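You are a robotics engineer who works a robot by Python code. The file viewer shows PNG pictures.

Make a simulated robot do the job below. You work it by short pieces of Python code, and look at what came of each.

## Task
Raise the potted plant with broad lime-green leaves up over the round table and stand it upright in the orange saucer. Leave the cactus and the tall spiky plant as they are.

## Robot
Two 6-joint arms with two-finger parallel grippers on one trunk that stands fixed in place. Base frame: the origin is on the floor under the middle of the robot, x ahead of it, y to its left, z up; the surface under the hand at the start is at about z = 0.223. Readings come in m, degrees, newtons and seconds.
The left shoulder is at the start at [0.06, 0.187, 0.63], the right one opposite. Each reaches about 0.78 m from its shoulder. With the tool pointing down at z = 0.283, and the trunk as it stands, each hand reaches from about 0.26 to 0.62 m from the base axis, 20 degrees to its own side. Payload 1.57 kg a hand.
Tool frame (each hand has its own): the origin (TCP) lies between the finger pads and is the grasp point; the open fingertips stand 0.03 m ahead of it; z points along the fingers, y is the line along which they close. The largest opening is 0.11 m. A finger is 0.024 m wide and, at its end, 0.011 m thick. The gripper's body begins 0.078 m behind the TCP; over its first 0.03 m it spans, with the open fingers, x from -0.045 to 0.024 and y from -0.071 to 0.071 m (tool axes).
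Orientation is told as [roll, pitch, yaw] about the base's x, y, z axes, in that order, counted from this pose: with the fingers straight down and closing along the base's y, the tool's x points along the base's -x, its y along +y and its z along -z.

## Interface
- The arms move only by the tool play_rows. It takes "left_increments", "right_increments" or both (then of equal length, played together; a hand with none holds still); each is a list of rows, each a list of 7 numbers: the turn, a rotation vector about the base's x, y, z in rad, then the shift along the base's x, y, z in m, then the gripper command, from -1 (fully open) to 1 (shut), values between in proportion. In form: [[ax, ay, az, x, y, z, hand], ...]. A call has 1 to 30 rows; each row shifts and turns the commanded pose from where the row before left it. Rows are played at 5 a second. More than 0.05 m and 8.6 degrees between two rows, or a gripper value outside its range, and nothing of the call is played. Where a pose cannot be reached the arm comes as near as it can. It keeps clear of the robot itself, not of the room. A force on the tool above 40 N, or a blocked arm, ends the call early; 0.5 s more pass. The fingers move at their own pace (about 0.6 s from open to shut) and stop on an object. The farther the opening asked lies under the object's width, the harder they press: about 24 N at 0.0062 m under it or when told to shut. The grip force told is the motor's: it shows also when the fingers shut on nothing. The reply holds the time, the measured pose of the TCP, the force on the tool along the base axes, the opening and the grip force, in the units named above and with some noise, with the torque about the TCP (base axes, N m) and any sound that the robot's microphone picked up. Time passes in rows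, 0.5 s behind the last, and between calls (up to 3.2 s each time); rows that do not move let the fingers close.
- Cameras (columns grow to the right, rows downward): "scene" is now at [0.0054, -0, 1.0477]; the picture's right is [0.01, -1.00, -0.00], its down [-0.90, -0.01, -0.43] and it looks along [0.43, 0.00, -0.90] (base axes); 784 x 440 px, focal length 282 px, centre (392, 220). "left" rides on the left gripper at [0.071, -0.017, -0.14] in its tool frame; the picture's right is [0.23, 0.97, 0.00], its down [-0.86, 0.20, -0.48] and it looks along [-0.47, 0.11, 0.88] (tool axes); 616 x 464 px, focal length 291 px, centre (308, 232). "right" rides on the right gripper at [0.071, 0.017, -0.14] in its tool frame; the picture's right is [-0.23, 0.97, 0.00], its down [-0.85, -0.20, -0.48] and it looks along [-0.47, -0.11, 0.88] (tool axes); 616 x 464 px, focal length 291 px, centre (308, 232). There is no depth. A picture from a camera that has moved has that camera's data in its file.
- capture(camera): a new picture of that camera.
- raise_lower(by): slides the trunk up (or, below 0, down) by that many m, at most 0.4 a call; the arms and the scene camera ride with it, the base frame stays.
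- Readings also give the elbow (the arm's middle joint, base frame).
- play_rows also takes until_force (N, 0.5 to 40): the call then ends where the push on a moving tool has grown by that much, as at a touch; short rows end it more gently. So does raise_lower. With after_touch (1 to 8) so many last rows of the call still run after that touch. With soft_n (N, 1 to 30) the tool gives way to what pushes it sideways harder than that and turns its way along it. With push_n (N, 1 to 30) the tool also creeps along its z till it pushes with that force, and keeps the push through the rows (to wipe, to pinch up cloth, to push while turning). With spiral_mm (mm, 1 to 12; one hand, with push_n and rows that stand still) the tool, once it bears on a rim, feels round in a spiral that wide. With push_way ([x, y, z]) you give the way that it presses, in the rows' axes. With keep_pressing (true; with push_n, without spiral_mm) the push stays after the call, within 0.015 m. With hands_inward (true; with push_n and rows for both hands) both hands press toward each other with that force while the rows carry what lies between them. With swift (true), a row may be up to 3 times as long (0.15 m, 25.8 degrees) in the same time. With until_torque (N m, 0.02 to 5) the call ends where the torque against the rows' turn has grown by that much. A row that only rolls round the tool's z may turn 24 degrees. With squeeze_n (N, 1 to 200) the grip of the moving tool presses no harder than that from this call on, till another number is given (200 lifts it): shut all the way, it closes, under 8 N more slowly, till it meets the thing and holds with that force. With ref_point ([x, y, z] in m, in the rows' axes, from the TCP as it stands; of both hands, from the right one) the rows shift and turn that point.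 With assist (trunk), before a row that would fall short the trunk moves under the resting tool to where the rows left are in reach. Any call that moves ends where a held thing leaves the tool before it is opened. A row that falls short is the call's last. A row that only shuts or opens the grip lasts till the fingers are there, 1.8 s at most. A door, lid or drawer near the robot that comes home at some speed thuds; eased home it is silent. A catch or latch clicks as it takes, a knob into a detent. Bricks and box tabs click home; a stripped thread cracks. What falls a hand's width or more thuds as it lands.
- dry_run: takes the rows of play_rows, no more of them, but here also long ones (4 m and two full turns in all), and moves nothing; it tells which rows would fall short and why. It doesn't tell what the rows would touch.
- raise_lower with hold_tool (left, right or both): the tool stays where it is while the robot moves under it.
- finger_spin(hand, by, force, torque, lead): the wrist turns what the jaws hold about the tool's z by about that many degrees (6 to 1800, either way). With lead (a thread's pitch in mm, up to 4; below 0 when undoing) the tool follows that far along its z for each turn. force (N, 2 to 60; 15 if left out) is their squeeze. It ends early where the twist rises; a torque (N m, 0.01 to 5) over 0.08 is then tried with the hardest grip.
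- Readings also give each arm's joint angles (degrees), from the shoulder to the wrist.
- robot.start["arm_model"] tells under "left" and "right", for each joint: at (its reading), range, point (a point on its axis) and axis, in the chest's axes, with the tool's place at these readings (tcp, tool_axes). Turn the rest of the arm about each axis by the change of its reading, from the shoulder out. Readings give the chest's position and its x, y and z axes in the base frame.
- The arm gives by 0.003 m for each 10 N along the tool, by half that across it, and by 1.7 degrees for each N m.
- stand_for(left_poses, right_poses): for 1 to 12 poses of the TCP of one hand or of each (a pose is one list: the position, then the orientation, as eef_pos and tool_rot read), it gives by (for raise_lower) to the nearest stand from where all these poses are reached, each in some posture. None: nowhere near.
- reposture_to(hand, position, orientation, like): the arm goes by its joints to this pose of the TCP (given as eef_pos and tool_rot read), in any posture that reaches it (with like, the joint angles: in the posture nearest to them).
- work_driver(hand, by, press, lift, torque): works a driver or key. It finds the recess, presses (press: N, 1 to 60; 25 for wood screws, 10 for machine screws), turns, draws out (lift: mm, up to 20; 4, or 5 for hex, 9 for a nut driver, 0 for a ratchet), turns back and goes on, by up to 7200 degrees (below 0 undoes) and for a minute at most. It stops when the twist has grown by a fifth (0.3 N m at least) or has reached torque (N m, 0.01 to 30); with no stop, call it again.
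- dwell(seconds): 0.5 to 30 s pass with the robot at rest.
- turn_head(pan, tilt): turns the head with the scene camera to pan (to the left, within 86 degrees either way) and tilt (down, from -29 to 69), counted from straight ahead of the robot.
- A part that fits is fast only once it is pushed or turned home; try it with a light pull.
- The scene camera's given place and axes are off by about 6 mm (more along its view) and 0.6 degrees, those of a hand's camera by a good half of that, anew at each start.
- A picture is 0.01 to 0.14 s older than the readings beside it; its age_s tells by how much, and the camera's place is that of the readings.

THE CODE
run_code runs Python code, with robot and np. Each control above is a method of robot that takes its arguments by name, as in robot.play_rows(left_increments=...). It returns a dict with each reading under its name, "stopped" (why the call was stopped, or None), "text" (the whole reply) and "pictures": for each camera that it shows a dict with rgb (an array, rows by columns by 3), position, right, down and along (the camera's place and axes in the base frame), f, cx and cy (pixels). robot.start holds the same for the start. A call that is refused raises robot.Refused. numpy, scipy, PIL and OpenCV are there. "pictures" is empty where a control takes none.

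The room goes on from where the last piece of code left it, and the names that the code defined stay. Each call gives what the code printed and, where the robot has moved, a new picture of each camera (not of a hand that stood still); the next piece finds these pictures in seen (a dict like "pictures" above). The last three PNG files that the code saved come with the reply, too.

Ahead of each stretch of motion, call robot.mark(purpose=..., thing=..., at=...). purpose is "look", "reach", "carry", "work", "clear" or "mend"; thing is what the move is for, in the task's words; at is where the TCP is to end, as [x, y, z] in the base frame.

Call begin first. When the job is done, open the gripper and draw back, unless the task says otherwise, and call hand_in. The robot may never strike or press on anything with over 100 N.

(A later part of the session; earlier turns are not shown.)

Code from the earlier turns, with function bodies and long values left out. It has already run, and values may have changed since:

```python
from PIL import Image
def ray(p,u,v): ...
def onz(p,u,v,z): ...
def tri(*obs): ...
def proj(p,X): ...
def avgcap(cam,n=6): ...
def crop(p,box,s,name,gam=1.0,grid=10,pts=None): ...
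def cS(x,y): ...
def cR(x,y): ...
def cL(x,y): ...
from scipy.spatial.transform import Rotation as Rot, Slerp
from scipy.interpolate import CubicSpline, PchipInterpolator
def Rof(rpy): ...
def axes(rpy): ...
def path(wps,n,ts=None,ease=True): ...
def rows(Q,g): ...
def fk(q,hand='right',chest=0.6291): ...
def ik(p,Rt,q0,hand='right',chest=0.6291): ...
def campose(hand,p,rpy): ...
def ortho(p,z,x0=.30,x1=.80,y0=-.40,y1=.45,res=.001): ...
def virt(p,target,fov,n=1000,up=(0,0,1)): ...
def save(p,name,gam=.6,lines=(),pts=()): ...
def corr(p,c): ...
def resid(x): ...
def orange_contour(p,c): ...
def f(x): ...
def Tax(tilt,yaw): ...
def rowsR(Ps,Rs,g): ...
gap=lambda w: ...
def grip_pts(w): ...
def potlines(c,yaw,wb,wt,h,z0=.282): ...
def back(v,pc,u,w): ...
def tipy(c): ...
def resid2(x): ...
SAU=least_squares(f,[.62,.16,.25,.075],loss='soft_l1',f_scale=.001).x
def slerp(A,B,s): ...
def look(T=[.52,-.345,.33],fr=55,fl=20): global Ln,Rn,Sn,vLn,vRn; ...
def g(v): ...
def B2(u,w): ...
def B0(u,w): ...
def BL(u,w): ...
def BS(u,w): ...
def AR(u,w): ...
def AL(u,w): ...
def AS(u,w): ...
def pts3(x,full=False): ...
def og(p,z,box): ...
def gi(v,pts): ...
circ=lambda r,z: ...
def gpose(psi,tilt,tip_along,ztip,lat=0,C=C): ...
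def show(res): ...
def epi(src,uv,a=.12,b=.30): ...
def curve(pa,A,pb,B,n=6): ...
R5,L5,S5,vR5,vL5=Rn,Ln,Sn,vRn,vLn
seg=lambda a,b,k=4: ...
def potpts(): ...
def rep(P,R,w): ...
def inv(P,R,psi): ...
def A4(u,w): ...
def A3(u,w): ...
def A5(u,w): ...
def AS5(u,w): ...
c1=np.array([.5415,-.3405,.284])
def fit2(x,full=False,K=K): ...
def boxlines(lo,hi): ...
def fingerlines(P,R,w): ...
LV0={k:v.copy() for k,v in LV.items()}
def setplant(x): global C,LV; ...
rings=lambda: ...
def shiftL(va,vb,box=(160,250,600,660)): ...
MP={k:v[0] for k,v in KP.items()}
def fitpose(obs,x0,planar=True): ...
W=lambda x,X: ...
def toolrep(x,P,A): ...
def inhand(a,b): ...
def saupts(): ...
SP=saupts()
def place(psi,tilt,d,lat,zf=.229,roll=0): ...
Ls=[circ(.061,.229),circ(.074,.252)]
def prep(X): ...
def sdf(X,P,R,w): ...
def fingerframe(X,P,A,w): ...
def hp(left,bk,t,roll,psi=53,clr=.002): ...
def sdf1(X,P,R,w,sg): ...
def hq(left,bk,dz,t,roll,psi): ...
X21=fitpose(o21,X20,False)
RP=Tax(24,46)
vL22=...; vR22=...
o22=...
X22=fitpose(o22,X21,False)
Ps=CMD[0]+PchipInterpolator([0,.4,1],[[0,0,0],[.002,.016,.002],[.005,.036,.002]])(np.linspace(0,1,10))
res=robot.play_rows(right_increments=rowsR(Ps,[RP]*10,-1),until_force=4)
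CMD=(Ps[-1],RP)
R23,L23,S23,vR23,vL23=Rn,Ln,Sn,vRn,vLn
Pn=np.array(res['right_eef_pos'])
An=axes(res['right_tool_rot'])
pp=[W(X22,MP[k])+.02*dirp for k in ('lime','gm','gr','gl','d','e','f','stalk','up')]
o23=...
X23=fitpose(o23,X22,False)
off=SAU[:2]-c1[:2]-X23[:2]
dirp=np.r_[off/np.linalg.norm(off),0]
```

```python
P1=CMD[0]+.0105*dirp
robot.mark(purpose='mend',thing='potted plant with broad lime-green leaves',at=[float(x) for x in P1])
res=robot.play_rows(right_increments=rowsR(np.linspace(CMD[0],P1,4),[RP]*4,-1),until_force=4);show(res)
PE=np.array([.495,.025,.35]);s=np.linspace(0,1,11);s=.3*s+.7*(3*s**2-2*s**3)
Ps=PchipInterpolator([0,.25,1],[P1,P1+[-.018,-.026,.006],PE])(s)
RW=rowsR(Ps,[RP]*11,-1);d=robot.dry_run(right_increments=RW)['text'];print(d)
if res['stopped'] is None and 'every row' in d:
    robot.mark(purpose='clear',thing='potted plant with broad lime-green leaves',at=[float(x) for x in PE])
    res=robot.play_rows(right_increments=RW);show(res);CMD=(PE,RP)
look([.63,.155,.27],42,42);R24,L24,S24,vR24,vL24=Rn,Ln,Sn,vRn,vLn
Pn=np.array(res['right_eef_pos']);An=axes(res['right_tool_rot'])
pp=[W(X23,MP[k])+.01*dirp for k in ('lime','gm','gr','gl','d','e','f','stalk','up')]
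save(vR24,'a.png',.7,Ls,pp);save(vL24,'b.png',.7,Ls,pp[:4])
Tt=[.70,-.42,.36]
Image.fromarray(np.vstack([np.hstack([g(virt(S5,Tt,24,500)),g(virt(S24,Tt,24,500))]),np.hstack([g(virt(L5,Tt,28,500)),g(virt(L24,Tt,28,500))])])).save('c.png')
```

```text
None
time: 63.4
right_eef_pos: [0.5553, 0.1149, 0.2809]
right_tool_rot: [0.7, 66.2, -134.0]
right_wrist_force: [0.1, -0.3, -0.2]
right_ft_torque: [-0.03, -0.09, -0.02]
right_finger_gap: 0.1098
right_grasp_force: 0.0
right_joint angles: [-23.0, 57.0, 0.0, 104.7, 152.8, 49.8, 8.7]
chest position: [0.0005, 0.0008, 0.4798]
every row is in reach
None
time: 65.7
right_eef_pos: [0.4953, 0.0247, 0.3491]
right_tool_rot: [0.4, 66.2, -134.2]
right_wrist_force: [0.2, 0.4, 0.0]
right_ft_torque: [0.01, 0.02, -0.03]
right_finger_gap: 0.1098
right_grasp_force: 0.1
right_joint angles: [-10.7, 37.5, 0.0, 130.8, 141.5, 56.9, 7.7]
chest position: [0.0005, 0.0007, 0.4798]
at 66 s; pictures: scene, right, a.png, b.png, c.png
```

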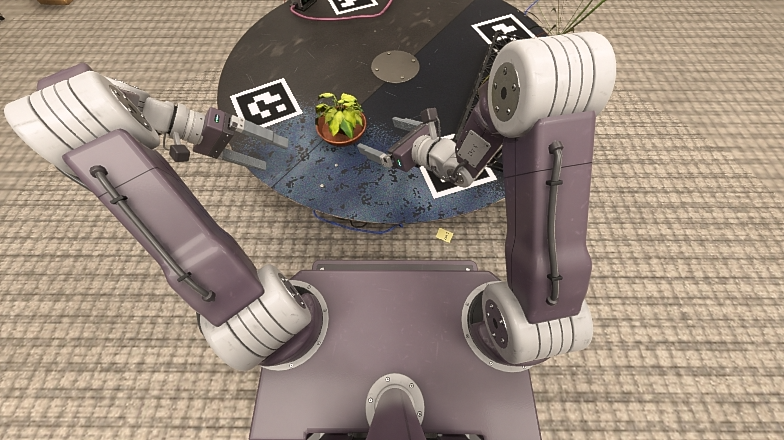

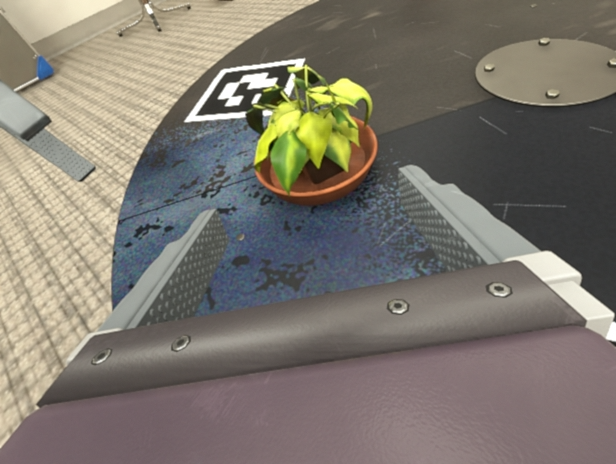

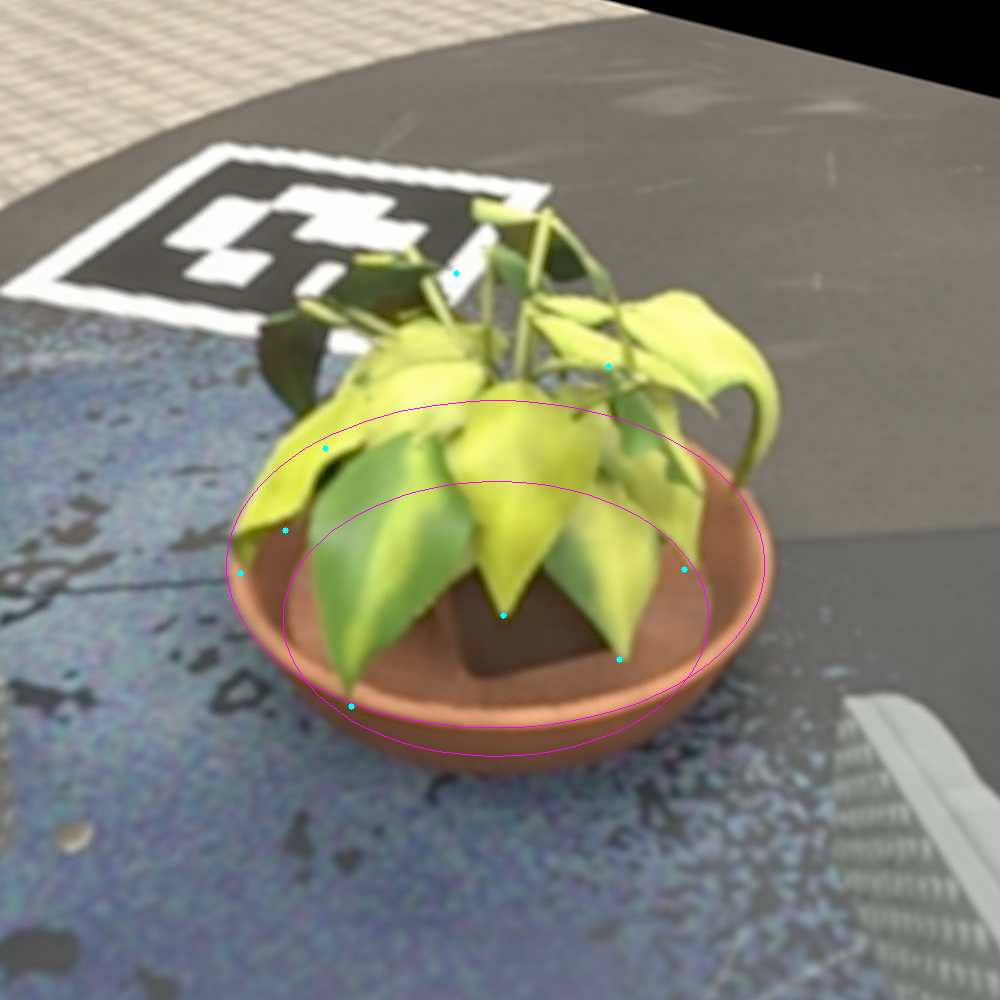

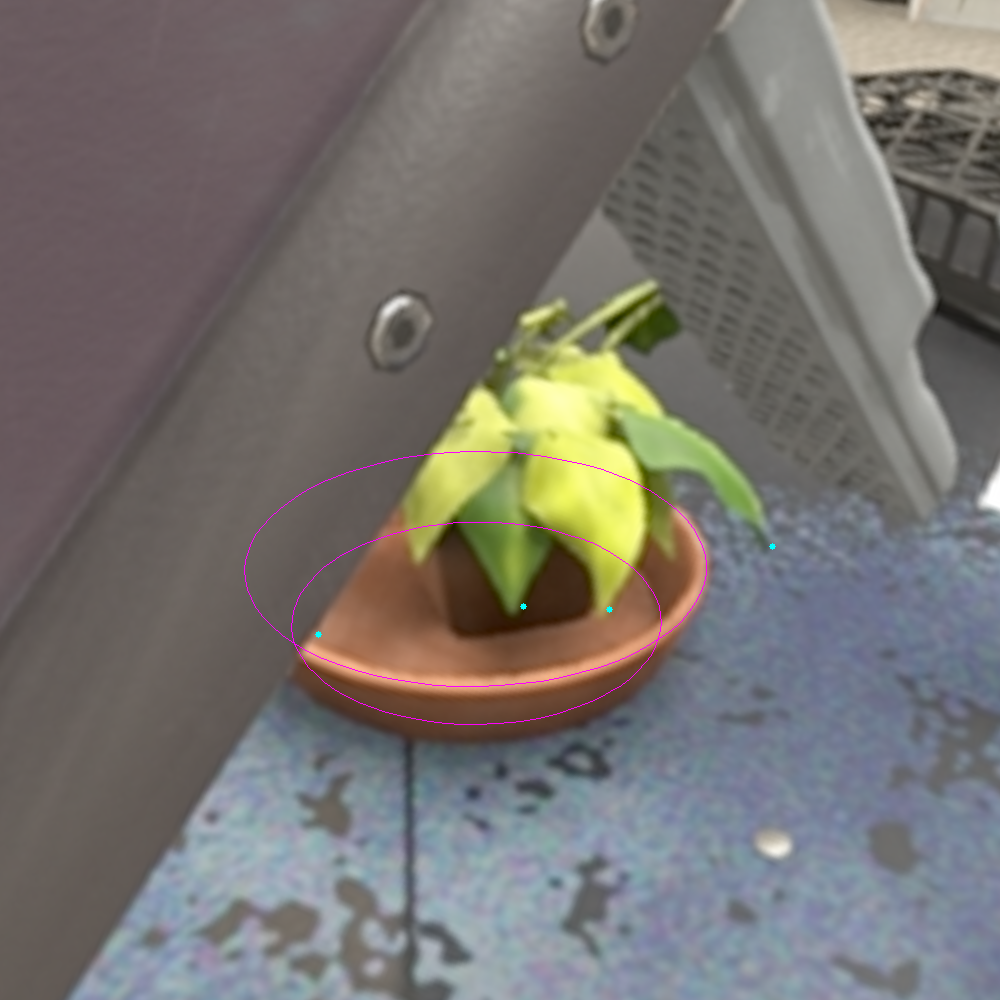

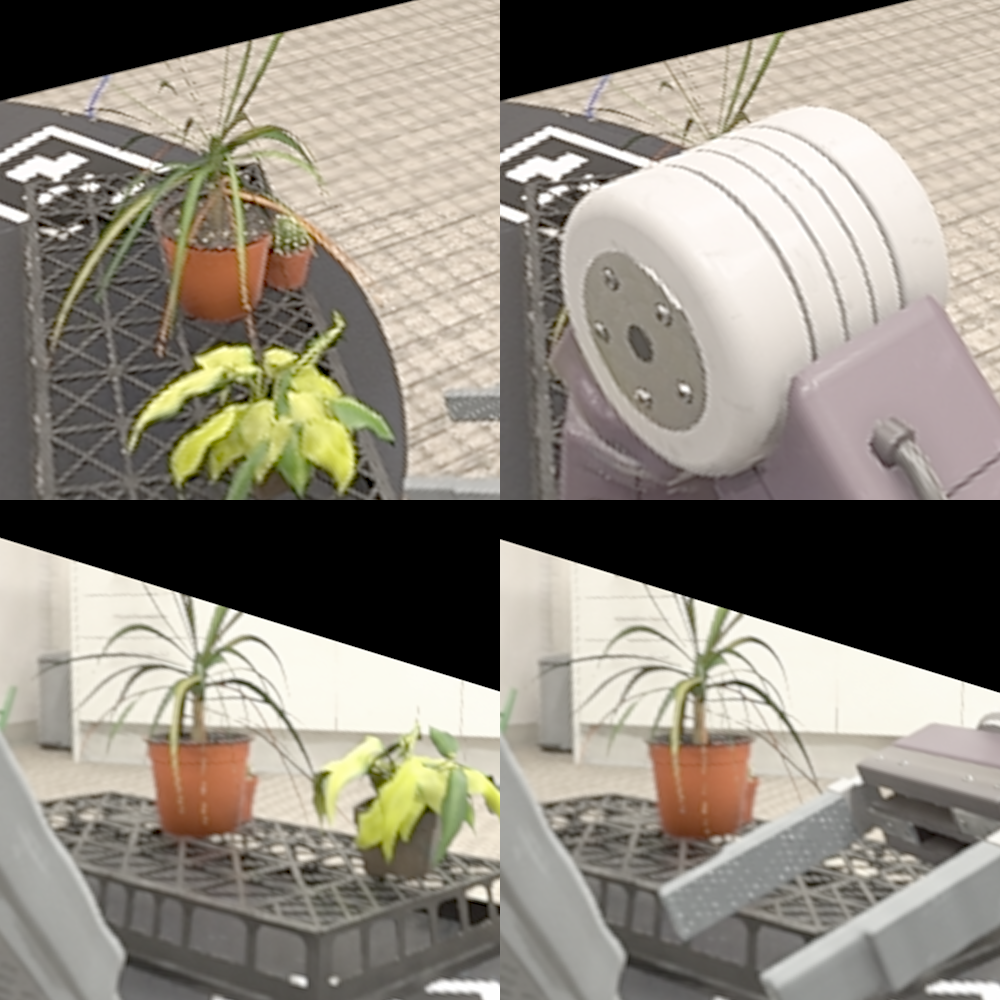

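```python
o24=[('lime',vR24,249,572),('gr',vR24,348,702),('d',vR24,505,618),('e',vR24,624,662),('f',vR24,695,570),('dark',vR24,702,495),('glbase',vR24,300,303),('grbase',vR24,420,436),
('lime',vL24,601,617),('gm',vL24,513,618),('gr',vL24,770,545),('lowr',vL24,671,560),('stalk',vL24,654,286)]
X24=fitpose(o24,X23,False)
up=Rot.from_rotvec(X24[3:]).as_matrix()[:,2]
print('tilt',np.degrees(np.arccos(up[2])),'offset',np.linalg.norm(c1[:2]+X24[:2]-SAU[:2]),'base z',c1[2]+X24[2])
print('hand clearance',min(sdf(np.array([W(X24,p) for p in v]),Pn,An,.11) for v in LV0.values()))
```

```text
[ 0.0916  0.4876 -0.0558] [ -2.5627   1.4119 -25.4653] rms px 1.1
tilt 2.901837433077617 offset 0.014619560132794661 base z 0.22816126484241678
hand clearance 0.10227930280259606
at 66 s; pictures: none, as the robot has not moved
```

Request:
hand_in()

```text
Handed in.
```

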